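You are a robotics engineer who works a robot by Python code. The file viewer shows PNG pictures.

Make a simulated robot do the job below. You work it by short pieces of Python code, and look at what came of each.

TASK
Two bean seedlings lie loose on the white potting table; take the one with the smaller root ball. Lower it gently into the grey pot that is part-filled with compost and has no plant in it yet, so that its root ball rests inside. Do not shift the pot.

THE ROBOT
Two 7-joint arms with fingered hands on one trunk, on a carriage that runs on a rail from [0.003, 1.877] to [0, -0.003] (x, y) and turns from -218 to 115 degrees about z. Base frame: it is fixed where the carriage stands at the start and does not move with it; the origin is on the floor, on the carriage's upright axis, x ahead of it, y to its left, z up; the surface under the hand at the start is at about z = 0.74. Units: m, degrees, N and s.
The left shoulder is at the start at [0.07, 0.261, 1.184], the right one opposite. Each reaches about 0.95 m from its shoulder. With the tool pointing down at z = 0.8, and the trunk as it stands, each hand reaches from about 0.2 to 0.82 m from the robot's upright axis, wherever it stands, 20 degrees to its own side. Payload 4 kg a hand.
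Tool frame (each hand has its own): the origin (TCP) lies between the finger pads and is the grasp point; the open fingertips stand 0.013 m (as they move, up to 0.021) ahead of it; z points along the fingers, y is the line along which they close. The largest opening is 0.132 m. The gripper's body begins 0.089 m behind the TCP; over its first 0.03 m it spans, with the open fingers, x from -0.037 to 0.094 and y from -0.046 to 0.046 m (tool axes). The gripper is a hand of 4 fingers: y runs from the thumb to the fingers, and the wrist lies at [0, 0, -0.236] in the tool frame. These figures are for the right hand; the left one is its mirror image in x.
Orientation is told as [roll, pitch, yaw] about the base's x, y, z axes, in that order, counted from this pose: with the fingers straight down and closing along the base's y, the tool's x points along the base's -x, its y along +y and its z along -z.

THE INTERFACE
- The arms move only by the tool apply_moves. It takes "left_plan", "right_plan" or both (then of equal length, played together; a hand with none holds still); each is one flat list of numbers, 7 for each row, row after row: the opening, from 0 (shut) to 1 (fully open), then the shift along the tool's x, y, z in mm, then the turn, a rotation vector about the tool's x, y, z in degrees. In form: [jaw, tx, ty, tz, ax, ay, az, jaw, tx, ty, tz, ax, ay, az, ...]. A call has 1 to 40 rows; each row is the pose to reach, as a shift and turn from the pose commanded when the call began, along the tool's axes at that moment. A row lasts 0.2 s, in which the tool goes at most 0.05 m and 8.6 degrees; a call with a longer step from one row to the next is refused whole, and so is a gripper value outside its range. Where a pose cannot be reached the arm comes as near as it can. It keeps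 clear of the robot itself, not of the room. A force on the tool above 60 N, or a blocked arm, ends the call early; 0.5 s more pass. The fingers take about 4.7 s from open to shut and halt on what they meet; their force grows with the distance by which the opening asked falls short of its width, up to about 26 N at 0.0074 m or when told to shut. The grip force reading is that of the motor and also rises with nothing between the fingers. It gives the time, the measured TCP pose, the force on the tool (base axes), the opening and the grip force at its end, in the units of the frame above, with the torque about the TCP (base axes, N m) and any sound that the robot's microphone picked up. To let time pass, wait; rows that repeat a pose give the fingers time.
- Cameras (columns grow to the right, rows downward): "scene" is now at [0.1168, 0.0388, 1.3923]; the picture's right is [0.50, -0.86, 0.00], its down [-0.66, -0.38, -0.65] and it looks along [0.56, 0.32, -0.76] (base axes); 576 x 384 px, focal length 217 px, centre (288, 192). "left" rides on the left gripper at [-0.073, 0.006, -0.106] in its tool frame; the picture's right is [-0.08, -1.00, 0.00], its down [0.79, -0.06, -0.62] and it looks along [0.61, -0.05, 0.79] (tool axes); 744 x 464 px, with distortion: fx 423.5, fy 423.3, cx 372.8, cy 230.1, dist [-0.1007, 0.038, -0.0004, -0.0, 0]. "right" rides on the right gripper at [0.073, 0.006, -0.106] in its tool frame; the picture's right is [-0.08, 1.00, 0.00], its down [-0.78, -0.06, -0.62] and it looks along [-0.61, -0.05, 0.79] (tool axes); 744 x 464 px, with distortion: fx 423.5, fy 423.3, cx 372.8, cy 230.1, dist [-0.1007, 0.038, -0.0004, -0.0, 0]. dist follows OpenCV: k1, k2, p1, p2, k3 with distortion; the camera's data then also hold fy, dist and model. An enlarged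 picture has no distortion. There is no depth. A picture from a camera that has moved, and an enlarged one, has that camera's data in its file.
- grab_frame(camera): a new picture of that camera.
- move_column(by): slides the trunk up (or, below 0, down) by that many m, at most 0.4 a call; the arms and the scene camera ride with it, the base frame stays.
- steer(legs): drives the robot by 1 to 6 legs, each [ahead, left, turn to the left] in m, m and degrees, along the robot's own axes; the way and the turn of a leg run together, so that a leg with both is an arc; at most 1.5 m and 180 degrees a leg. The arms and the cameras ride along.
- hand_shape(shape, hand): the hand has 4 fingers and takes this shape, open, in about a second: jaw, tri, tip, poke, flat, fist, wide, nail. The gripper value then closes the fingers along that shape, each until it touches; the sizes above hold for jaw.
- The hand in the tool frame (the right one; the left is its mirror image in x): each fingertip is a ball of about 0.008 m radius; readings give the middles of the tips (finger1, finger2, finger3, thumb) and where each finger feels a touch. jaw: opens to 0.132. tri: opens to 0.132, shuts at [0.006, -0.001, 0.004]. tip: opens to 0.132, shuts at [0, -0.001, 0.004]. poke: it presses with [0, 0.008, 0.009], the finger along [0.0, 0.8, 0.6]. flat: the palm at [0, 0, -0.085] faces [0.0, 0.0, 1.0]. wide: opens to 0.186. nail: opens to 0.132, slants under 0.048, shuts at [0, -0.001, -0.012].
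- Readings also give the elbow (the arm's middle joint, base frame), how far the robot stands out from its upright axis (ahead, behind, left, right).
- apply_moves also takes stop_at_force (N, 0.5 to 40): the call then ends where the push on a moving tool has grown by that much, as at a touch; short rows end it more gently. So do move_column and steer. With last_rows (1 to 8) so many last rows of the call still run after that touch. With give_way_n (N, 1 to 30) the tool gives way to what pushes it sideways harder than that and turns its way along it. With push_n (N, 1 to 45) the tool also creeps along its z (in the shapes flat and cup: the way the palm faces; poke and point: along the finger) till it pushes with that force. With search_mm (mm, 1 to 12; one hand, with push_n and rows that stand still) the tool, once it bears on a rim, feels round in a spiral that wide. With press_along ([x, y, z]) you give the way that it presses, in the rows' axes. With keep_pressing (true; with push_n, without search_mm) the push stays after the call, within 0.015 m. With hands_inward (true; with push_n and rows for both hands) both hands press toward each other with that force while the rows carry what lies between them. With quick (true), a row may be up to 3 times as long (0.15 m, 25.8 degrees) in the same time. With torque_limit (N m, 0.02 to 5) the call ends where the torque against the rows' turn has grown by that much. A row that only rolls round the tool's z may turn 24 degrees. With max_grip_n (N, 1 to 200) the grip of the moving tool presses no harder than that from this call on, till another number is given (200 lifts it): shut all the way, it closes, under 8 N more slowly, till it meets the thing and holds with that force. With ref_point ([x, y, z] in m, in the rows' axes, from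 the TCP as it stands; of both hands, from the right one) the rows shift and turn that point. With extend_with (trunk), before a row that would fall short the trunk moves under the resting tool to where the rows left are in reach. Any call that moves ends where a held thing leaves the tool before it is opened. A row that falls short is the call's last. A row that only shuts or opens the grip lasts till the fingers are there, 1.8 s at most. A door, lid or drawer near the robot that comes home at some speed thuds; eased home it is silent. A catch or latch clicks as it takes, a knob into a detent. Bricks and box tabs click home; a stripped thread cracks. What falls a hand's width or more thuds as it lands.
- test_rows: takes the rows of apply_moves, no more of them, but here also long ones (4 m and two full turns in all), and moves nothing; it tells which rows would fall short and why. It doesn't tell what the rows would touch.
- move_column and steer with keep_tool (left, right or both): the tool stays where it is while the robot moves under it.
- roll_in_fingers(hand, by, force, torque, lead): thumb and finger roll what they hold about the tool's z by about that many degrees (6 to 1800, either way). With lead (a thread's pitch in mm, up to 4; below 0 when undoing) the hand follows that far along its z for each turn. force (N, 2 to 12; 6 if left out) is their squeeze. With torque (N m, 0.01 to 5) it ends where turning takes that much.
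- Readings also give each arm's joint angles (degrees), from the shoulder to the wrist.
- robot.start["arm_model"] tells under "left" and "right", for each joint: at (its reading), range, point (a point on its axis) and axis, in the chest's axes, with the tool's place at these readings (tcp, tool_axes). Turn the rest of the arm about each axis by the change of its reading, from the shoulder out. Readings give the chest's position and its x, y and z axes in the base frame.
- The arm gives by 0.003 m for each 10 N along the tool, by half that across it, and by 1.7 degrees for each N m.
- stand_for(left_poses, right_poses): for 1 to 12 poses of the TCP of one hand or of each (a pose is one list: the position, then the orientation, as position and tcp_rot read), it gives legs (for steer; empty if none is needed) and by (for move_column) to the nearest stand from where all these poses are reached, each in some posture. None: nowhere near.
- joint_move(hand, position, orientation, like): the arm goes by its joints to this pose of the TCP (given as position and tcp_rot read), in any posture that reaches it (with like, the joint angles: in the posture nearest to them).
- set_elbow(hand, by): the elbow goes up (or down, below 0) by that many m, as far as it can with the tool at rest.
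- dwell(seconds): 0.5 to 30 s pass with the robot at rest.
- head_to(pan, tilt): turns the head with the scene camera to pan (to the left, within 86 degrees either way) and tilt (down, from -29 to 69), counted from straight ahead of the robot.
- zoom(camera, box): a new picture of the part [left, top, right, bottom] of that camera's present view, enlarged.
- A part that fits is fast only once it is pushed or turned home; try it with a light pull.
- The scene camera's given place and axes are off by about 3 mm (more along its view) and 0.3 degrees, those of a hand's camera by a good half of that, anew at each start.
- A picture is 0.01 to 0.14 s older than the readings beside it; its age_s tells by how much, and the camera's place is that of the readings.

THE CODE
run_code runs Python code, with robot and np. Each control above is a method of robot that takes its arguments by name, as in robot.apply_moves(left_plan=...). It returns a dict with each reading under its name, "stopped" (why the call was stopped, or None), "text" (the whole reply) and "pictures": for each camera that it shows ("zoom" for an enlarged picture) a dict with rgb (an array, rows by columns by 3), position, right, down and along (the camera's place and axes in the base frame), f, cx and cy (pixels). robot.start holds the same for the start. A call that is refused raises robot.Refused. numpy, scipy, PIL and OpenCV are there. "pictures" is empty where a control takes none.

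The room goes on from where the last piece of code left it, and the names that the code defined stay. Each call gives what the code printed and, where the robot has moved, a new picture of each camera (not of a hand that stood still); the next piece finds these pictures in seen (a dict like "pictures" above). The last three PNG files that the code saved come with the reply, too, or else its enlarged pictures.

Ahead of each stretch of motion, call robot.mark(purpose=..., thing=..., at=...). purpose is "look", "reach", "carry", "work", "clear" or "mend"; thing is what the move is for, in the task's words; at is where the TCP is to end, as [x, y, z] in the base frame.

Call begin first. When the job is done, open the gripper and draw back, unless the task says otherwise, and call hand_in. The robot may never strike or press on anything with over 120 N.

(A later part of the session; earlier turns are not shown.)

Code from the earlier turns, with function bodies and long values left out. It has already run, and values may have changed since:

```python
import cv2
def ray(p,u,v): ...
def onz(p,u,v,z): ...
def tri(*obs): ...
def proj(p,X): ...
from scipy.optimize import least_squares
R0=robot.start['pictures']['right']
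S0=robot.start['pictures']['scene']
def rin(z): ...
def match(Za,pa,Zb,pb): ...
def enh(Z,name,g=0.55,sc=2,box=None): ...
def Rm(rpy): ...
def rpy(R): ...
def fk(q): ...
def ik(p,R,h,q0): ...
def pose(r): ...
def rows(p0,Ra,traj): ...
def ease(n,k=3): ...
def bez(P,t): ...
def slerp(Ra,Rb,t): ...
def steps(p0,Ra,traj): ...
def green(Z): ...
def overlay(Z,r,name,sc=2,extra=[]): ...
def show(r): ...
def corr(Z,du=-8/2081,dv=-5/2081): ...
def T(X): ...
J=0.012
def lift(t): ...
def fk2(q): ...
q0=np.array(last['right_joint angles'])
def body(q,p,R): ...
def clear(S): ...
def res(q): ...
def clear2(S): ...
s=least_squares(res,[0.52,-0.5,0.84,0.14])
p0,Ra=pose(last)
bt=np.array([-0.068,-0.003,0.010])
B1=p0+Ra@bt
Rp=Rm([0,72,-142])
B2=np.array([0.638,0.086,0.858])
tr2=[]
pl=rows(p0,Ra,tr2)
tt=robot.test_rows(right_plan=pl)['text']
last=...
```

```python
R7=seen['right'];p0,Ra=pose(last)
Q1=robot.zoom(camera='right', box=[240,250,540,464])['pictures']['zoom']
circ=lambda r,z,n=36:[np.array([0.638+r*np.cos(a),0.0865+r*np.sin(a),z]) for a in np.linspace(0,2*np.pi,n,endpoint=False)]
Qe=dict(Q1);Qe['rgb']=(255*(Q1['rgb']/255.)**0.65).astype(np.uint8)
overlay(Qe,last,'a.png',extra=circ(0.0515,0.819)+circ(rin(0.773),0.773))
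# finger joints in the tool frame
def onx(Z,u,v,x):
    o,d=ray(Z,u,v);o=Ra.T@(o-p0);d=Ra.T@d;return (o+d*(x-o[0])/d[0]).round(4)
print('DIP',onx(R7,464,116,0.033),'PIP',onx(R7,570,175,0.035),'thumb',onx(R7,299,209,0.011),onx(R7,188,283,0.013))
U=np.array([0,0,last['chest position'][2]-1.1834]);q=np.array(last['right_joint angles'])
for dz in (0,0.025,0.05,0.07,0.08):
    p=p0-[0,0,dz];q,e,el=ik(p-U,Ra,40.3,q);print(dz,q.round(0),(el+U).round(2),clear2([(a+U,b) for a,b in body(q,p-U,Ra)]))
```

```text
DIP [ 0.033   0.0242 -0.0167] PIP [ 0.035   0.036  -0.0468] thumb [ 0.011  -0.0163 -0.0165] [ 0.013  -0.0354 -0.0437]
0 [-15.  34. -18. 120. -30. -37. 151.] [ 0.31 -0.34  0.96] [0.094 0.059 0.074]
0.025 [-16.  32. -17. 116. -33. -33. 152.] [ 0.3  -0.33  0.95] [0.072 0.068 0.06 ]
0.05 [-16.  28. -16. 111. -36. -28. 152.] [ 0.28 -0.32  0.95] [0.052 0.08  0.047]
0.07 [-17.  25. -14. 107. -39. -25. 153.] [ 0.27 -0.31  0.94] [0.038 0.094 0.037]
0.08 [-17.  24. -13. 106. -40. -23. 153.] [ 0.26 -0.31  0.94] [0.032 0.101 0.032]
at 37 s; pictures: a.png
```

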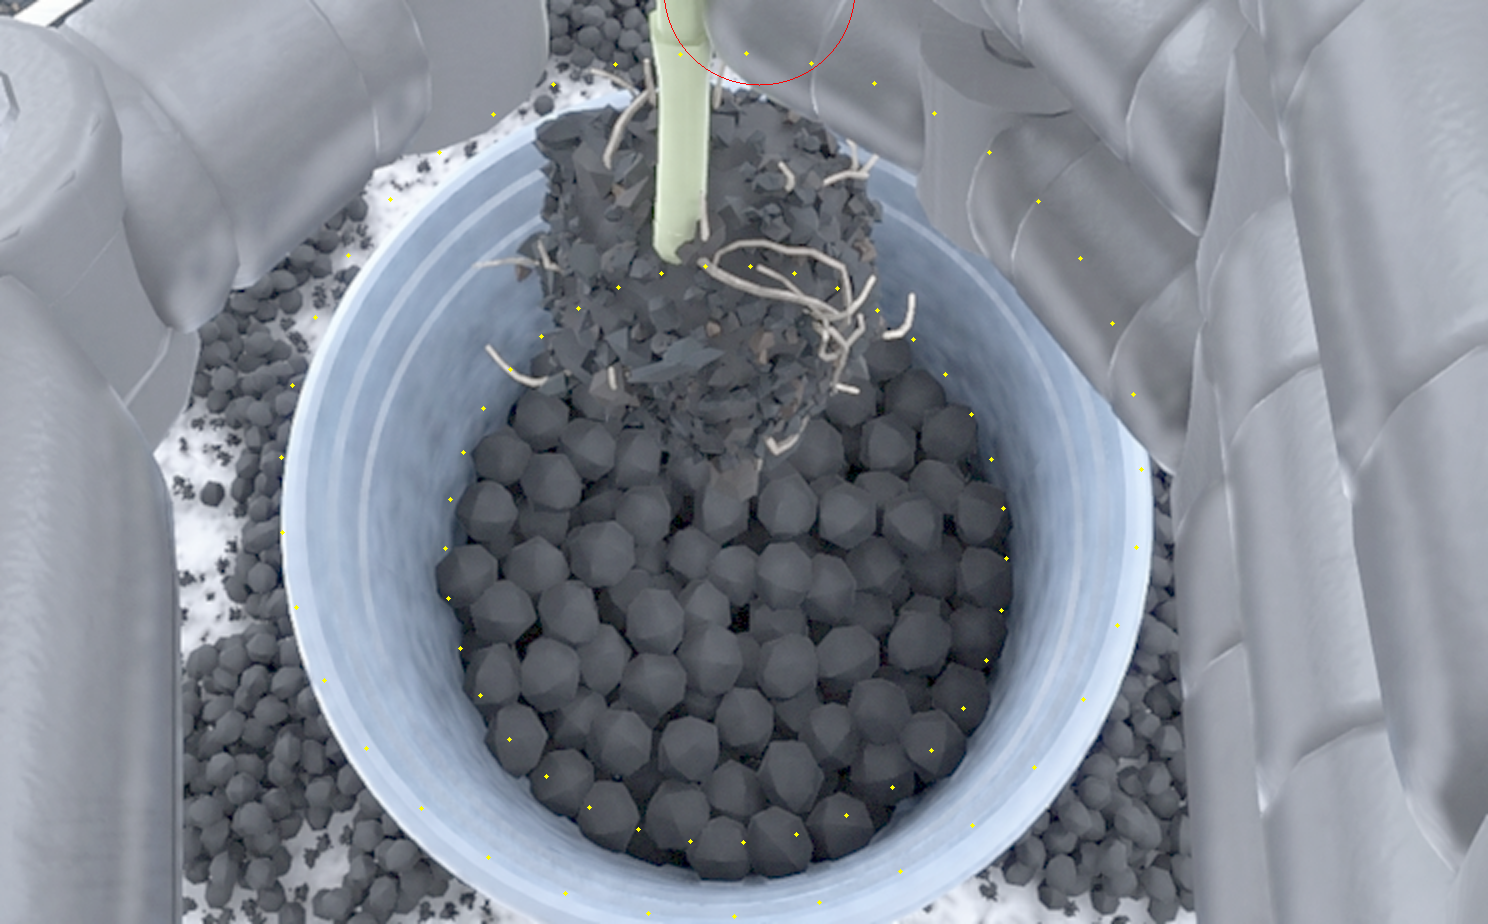

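```python
pA=np.array([p0[0]-0.003,p0[1]-0.0025,0.873])
robot.mark(purpose='carry',thing='bean seedling with the smaller root ball',at=[float(pA[0]),float(pA[1]),0.86])
last=robot.apply_moves(right_plan=rows(p0,Ra,[(J,p0+(pA-p0)*t,Ra) for t in ease(7)]));show(last)
Q2=robot.zoom(camera='right', box=[220,180,560,464])['pictures']['zoom']
assert last['stopped'] is None and 'right_touch' in last
p0,Ra=pose(last)
last=robot.apply_moves(right_plan=rows(p0,Ra,[(J,p0+np.array([0,0,0.859-p0[2]])*t,Ra) for t in np.linspace(1/6,1,6)]),stop_at_force=0.7);show(last)
Q3=robot.zoom(camera='right', box=[220,180,560,464])['pictures']['zoom']
Q4=robot.zoom(camera='scene', box=[245,165,345,240])['pictures']['zoom']
enh(Q2,'a.png',sc=1);enh(Q3,'b.png',sc=1);enh(Q4,'c.png',g=0.7,sc=1)
```

```text
clock: 38.7
right_position: [0.6459, 0.0887, 0.8736]
right_tcp_rot: [-0.5, 72.2, -142.1]
right_ft_force: [0.0, 0.5, -0.6]
right_torque: [-0.01, -0.03, 0.01]
right_width: 0.0
right_gripper_force: 4.1
right_shape: jaw
right_fingertips: [[0.0233, 0.0054, 0.0059], [0.0002, 0.0078, 0.0058], [-0.0226, 0.0074, 0.0062], [-0.0001, -0.0099, 0.0044]]
right_touch: [[0.0212, -0.0004, 0.005], [-0.0004, 0.0014, 0.0047], [-0.0246, 0.0014, 0.0059], [-0.0003, -0.0017, 0.005]]
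right_joint angles: [-17.3, 25.0, -13.4, 110.8, -34.8, -26.5, 148.0]
right_elbow: [0.2625, -0.3157, 0.9374]
right joints allow a turn about the tool's z of: [100.0, -360.0] 
stopped None
clock: 40.5
right_position: [0.6467, 0.0881, 0.859]
right_tcp_rot: [-0.4, 72.2, -142.0]
right_ft_force: [0.1, 0.0, 0.6]
right_torque: [-0.03, 0.04, 0.03]
right_width: 0.0
right_gripper_force: 4.7
right_shape: jaw
right_fingertips: [[0.0234, 0.007, 0.0049], [0.0, 0.0073, 0.0056], [-0.0226, 0.0074, 0.0062], [-0.0001, -0.0099, 0.0044]]
right_touch: [[0.0211, 0.0, 0.0046], [0.0006, 0.0019, 0.0052], [-0.0243, 0.0009, 0.0064], [0.0001, -0.0022, 0.0048]]
right_joint angles: [-17.5, 22.9, -12.2, 108.3, -36.2, -23.6, 147.7]
right_elbow: [0.2568, -0.3058, 0.9337]
right joints allow a turn about the tool's z of: [100.0, -360.0] 
stopped None
at 41 s; pictures: scene, right, a.png, b.png, c.png
```

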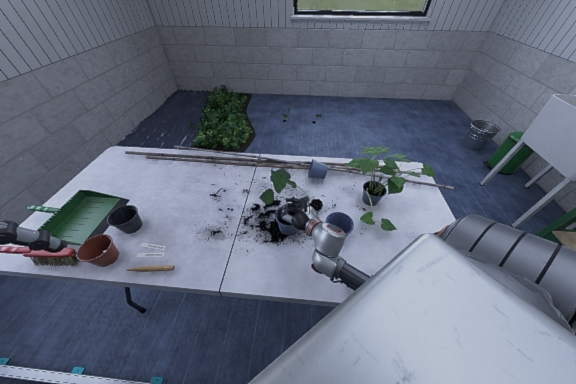

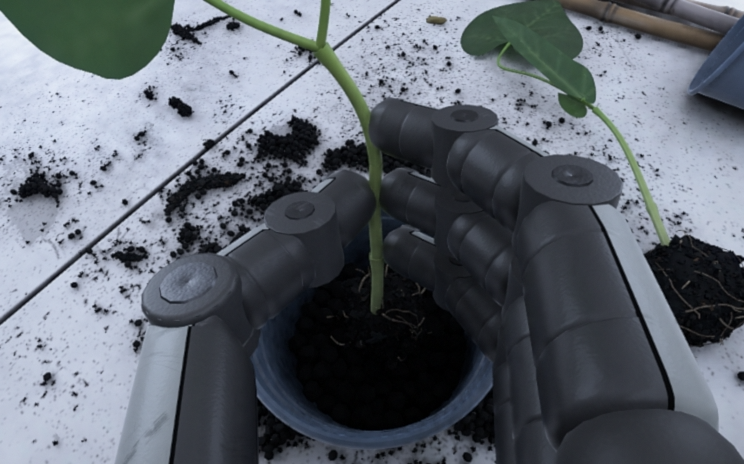

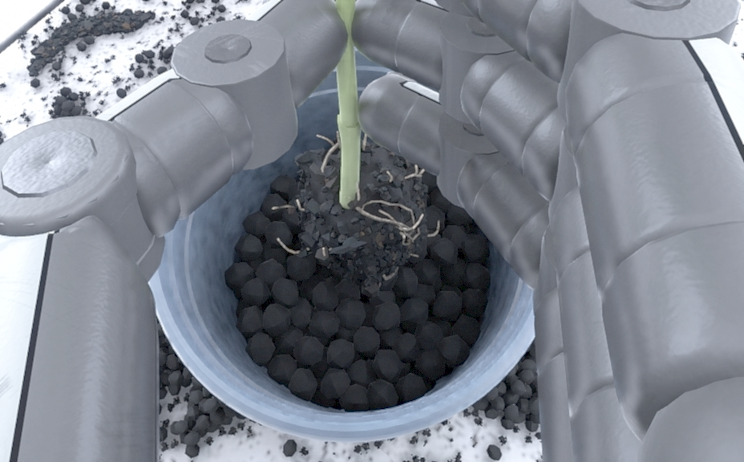

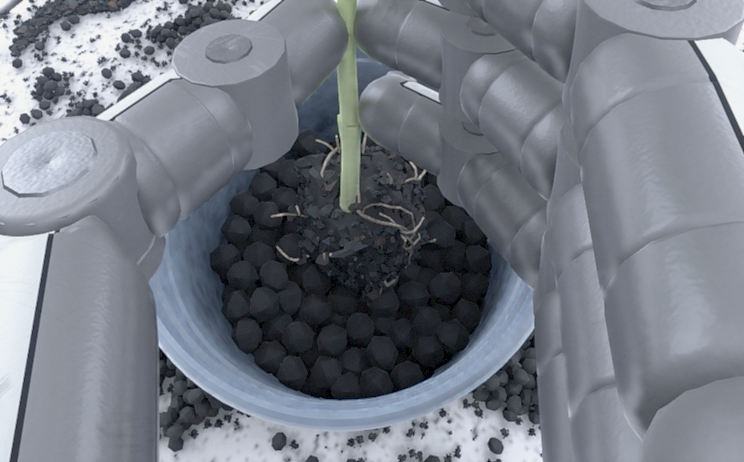

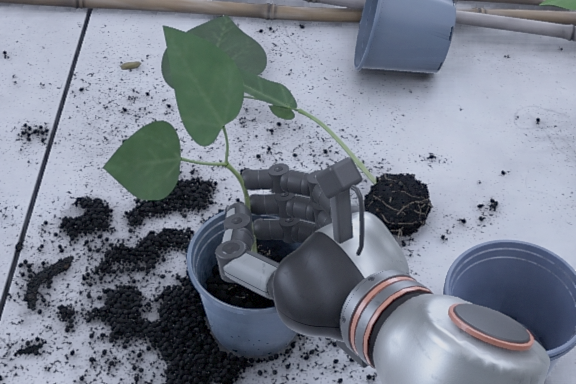

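```python
last=robot.dwell(seconds=0.6);show(last)
Q5=robot.zoom(camera='right', box=[280,240,490,410])['pictures']['zoom']
enh(Q5,'a.png',g=0.45,sc=2)
```

```text
clock: 44.7
right_position: [0.6467, 0.0881, 0.8593]
right_tcp_rot: [-0.4, 72.2, -142.0]
right_ft_force: [0.2, -0.4, 0.5]
right_mean force: [0.03, -0.03, 0.1]
right_torque: [-0.04, 0.01, 0.03]
right_width: 0.0
right_gripper_force: 3.8
right_shape: jaw
right_fingertips: [[0.0234, 0.007, 0.0049], [0.0, 0.0073, 0.0056], [-0.0234, 0.0078, 0.0047], [-0.0001, -0.0099, 0.0044]]
right_touch: [[0.021, -0.0003, 0.0043], [0.0002, 0.0019, 0.0049], [-0.0234, 0.0007, 0.0056], [-0.0009, -0.0024, 0.005]]
right_joint angles: [-17.5, 23.0, -12.2, 108.3, -36.2, -23.6, 147.8]
right_elbow: [0.2568, -0.3058, 0.9337] 
stopped None
at 45 s; pictures: scene, a.png
```

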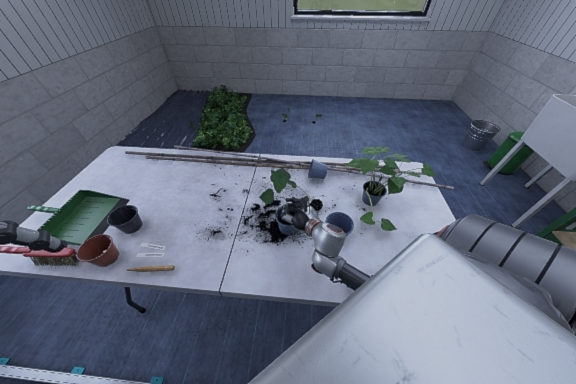

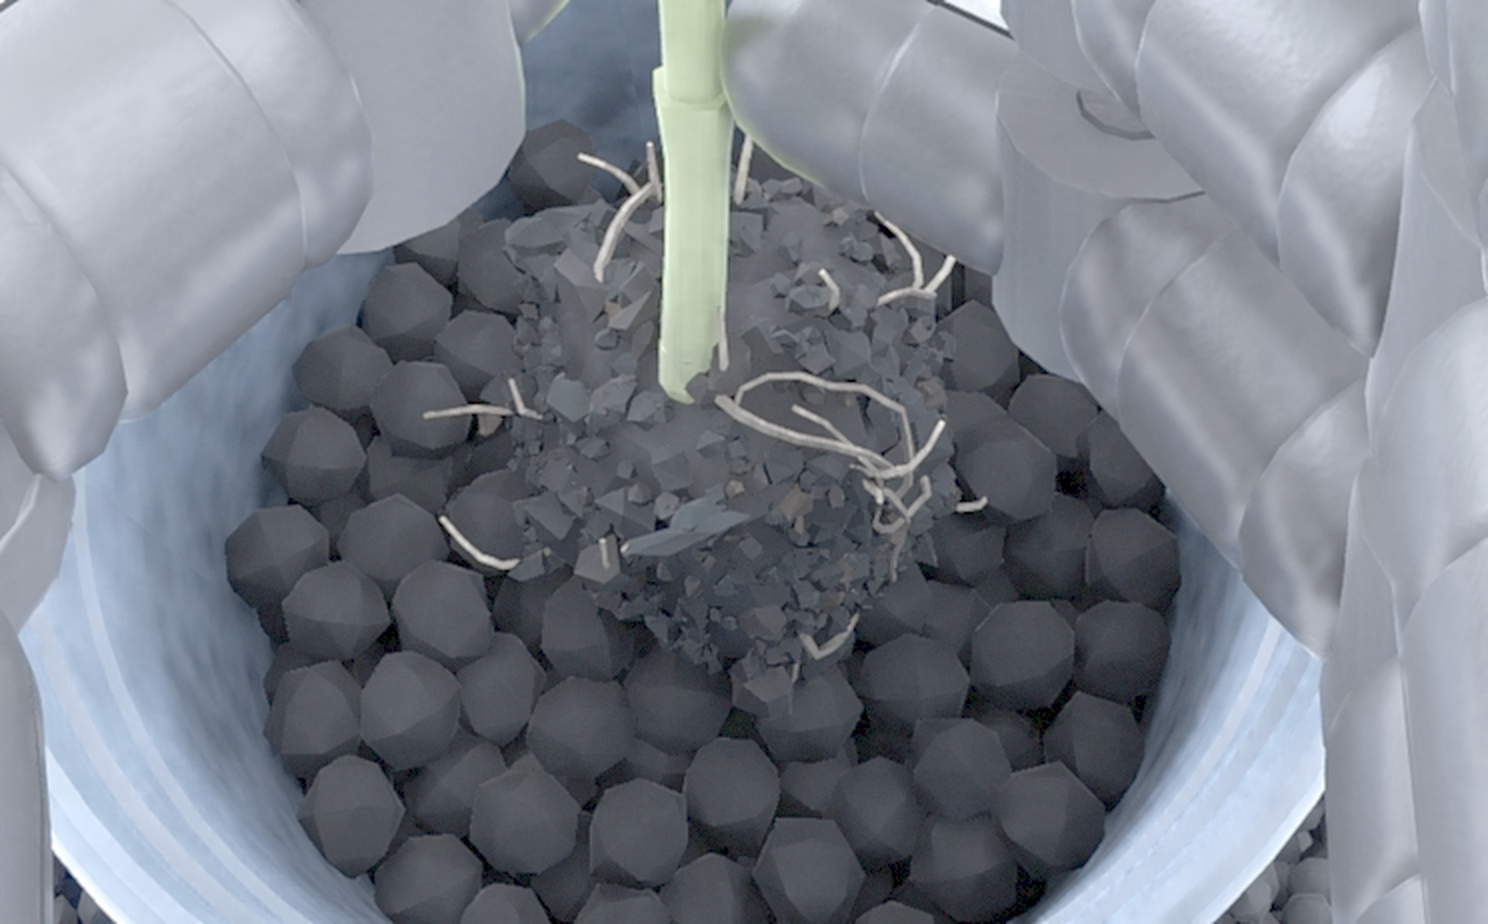

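```python
p0,Ra=pose(last)
last=robot.apply_moves(right_plan=rows(p0,Ra,[(J,p0+np.array([0,0,-0.0035])*t,Ra) for t in (0.5,1)]),stop_at_force=1.2);show(last)
Q6=robot.zoom(camera='right', box=[220,180,560,464])['pictures']['zoom']
p0,Ra=pose(last)
robot.mark(purpose='clear',thing='bean seedling with the smaller root ball',at=[0.55,0.015,0.93])
last=robot.apply_moves(right_plan=[0.05,0,0,0,0,0,0, 0.09,0,0,0,0,0,0, 0.13,0,0,0,0,0,0]);show(last)
Q7=robot.zoom(camera='right', box=[220,180,560,464])['pictures']['zoom']
Q8=robot.zoom(camera='scene', box=[245,165,345,240])['pictures']['zoom']
enh(Q6,'a.png',sc=1);enh(Q7,'b.png',sc=1);enh(Q8,'c.png',g=0.7,sc=1)
```

```text
clock: 48.9
right_position: [0.6454, 0.0876, 0.8529]
right_tcp_rot: [-0.5, 72.2, -142.1]
right_ft_force: [-0.2, 0.4, -0.3]
right_torque: [0.03, 0.02, -0.01]
right_width: 0.0
right_gripper_force: 3.8
right_shape: jaw
right_fingertips: [[0.0234, 0.007, 0.0049], [0.0, 0.0073, 0.0056], [-0.0234, 0.0078, 0.0047], [-0.0001, -0.0099, 0.0044]]
right_touch: [[0.0206, 0.0003, 0.0046], [-0.0003, 0.0024, 0.0053], [-0.0238, 0.0008, 0.0047], [-0.0012, -0.0021, 0.0051]]
right_joint angles: [-17.5, 22.3, -11.9, 107.6, -36.6, -22.8, 147.6]
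right_elbow: [0.2539, -0.3085, 0.9317]
right joints allow a turn about the tool's z of: [100.0, -360.0] 
stopped None
clock: 51.3
right_position: [0.6455, 0.0875, 0.8527]
right_tcp_rot: [-0.4, 72.2, -142.0]
right_ft_force: [-0.1, 0.7, 0.1]
right_mean force: [0.09, -0.18, 0.25]
right_torque: [0.01, -0.02, -0.01]
right_width: 0.0148
right_gripper_force: 0.1
right_shape: jaw
right_fingertips: [[0.0236, 0.0157, 0.0062], [0.0002, 0.0169, 0.0045], [-0.0233, 0.0174, 0.0066], [-0.0001, -0.0185, 0.0041]]
right_joint angles: [-17.5, 22.3, -11.9, 107.6, -36.6, -22.8, 147.6]
right_elbow: [0.2539, -0.3085, 0.9317]
right joints allow a turn about the tool's z of: [100.0, -360.0] 
stopped None
at 52 s; pictures: scene, right, a.png, b.png, c.png
```

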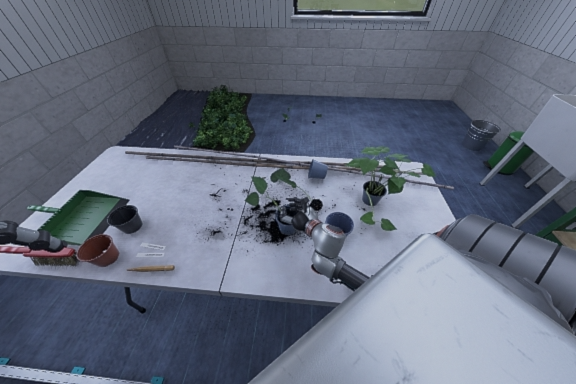

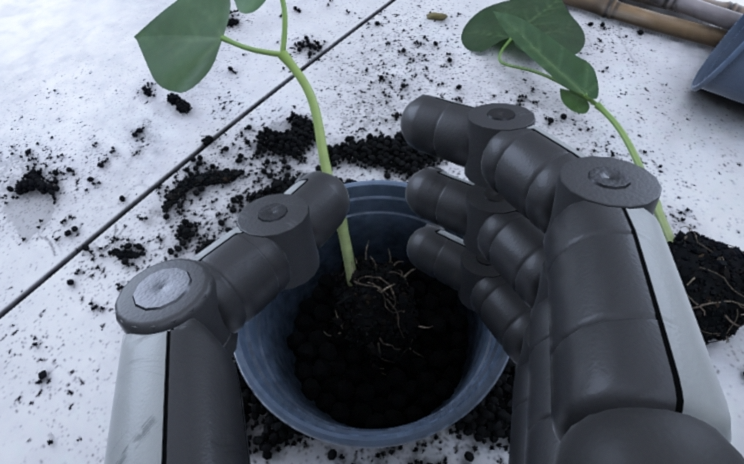

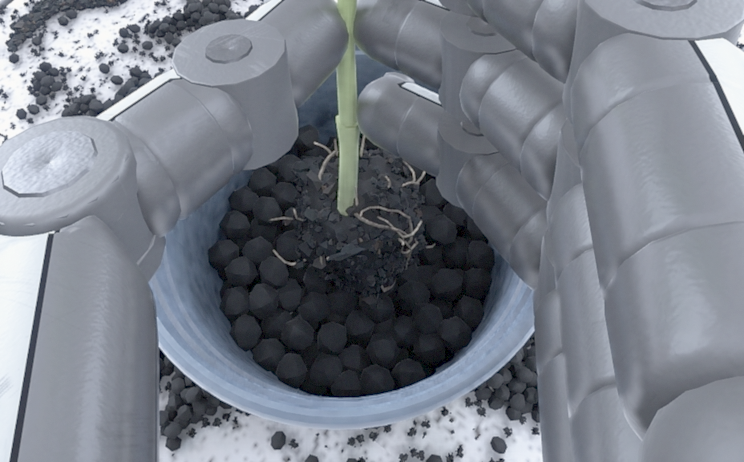

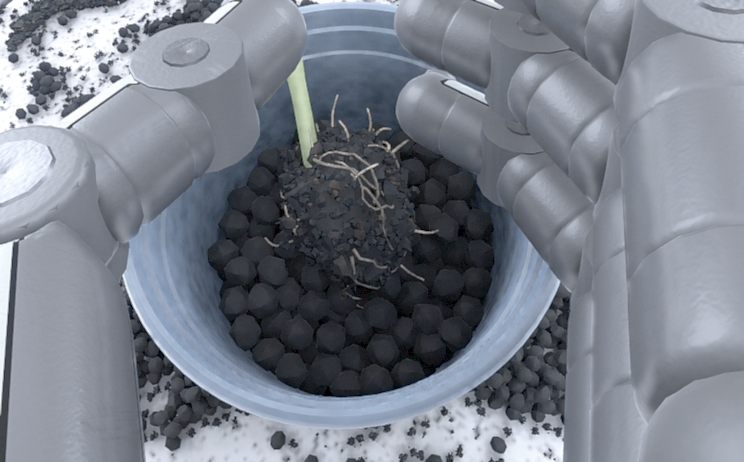

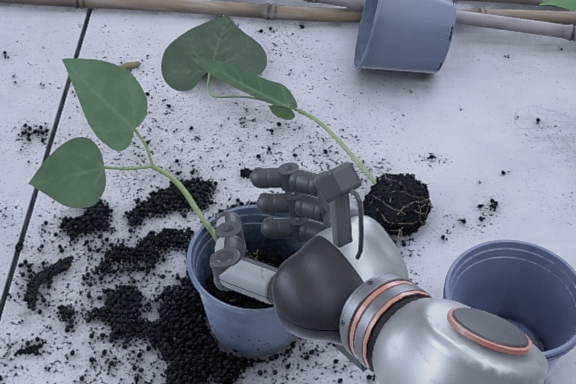

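```python
p0,Ra=pose(last)
pe=np.array([0.585,0.0,0.97])
robot.mark(purpose='clear',thing='bean seedling with the smaller root ball',at=[float(x) for x in pe])
tr=[(0.13+0.37*(i+1)/10,bez([p0,p0+[-0.03,-0.025,0.065],pe],t),Ra) for i,t in enumerate(ease(10))]
pl=rows(p0,Ra,tr);tt=robot.test_rows(right_plan=pl)['text'];print(tt)
if tt.startswith('every row'):
    last=robot.apply_moves(right_plan=pl);show(last)
F1=robot.zoom(camera='scene', box=[240,168,345,240])['pictures']['zoom']
F2=robot.zoom(camera='right', box=[160,60,560,360])['pictures']['zoom']
overlay(corr(F1),last,'a.png',extra=circ(0.0515,0.819));enh(F2,'b.png',g=0.6,sc=1)
```

```text
every row is in reach
right fingertips at the last pose, as now bent (base frame): [[0.606, -0.004, 0.992], [0.6, -0.01, 0.971], [0.595, -0.014, 0.949], [0.578, 0.017, 0.971]]
clock: 54.4
right_position: [0.5866, 0.0003, 0.9735]
right_tcp_rot: [-0.5, 72.1, -142.1]
right_ft_force: [-0.1, -0.1, -0.2]
right_torque: [-0.02, -0.02, 0.02]
right_width: 0.0647
right_gripper_force: 0.0
right_shape: jaw
right_fingertips: [[0.0231, 0.0412, 0.0054], [-0.0004, 0.0402, 0.0052], [-0.0232, 0.04, 0.0048], [0.0002, -0.0419, 0.004]]
right_joint angles: [-38.5, 35.6, -3.1, 136.5, -30.0, -34.1, 149.5]
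right_elbow: [0.2338, -0.4262, 1.0169]
right joints allow a turn about the tool's z of: [80.0, -360.0] 
stopped None
at 55 s; pictures: scene, right, a.png, b.png
```

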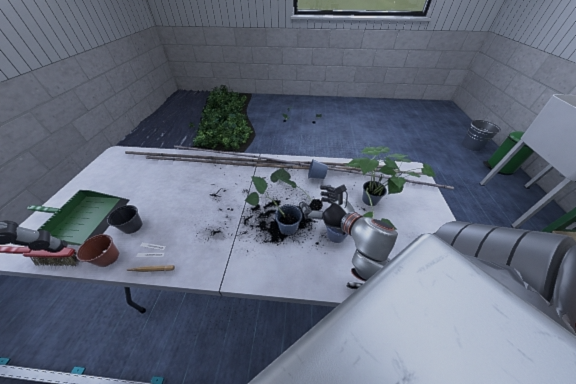

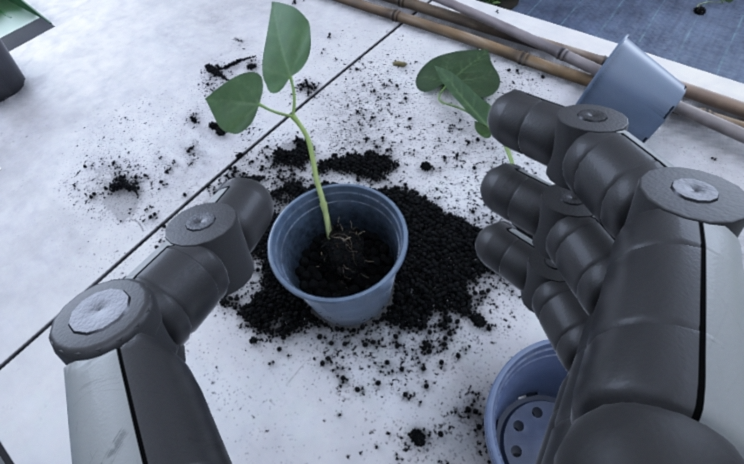

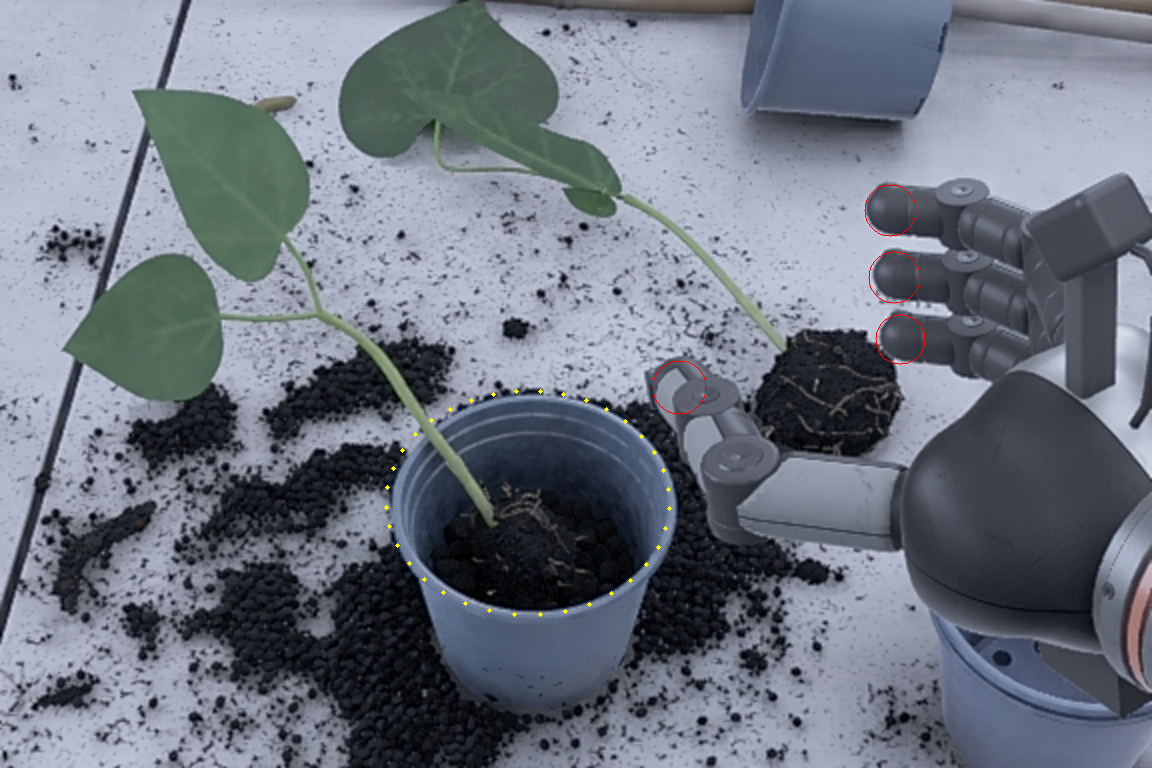

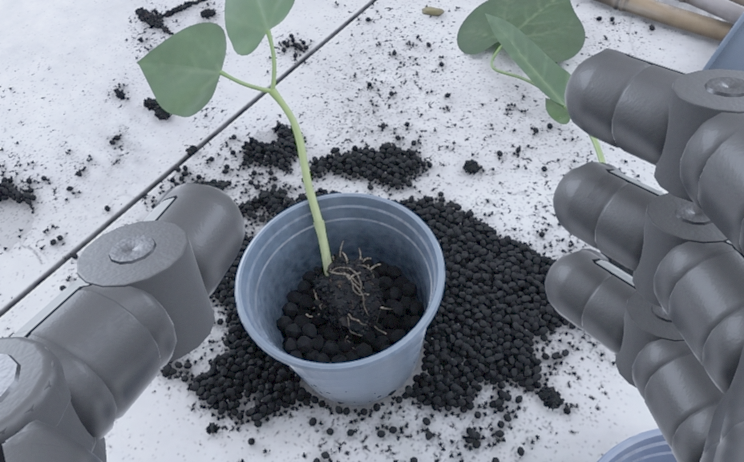

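```python
F1c=corr(F1)
print('stem base',tri((F1c,246,261),(F2,327,272)),'ball',tri((F1c,260,275),(F2,349,298)),'node',tri((F1c,160,157),(F2,273,90)))
rimF=[(196,255),(205,226),(230,204),(268,197),(310,210),(338,250),(328,282),(295,303),(268,308),(230,299),(205,279)]
P=np.array([onz(F1,u,v,0.819) for u,v in rimF]);s2=least_squares(lambda q:np.hypot(P[:,0]-q[0],P[:,1]-q[1])-q[2],[.64,.08,.05]);print('pot now',s2.x)
F3=robot.zoom(camera='scene', box=[240,168,345,240])['pictures']['zoom']
d=np.abs(cv2.GaussianBlur(F3['rgb'],(5,5),0).astype(int)-cv2.GaussianBlur(F1['rgb'],(5,5),0)).max(2);print('changed px',(d[:,:320]>25).sum())
F4=robot.zoom(camera='scene', box=[200,130,460,310])['pictures']['zoom']
```

```text
stem base (array([0.6415, 0.1001, 0.7986]), [0.0002, 0.0002]) ball (array([0.6432, 0.0897, 0.7798]), [0.0001, 0.0001]) node (array([0.6914, 0.1693, 0.8525]), [0.0007, 0.0007])
pot now [0.63937653 0.0876386  0.05129842]
changed px 0
at 58 s; pictures: 082_zoom.png, 083_zoom.png
```

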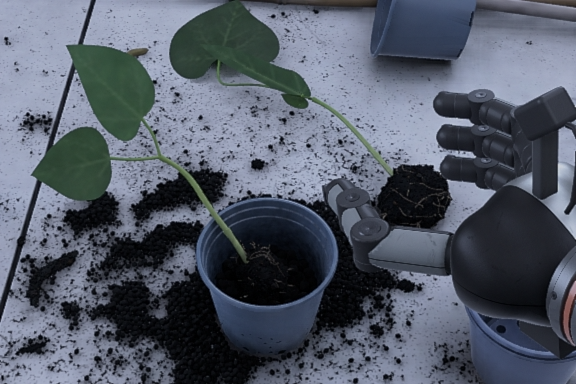

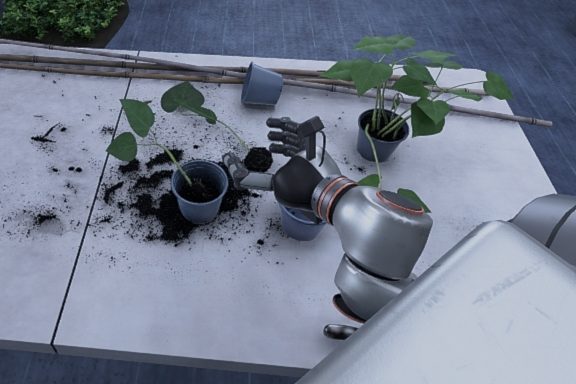

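Request:
hand_in()

```text
Handed in.
```

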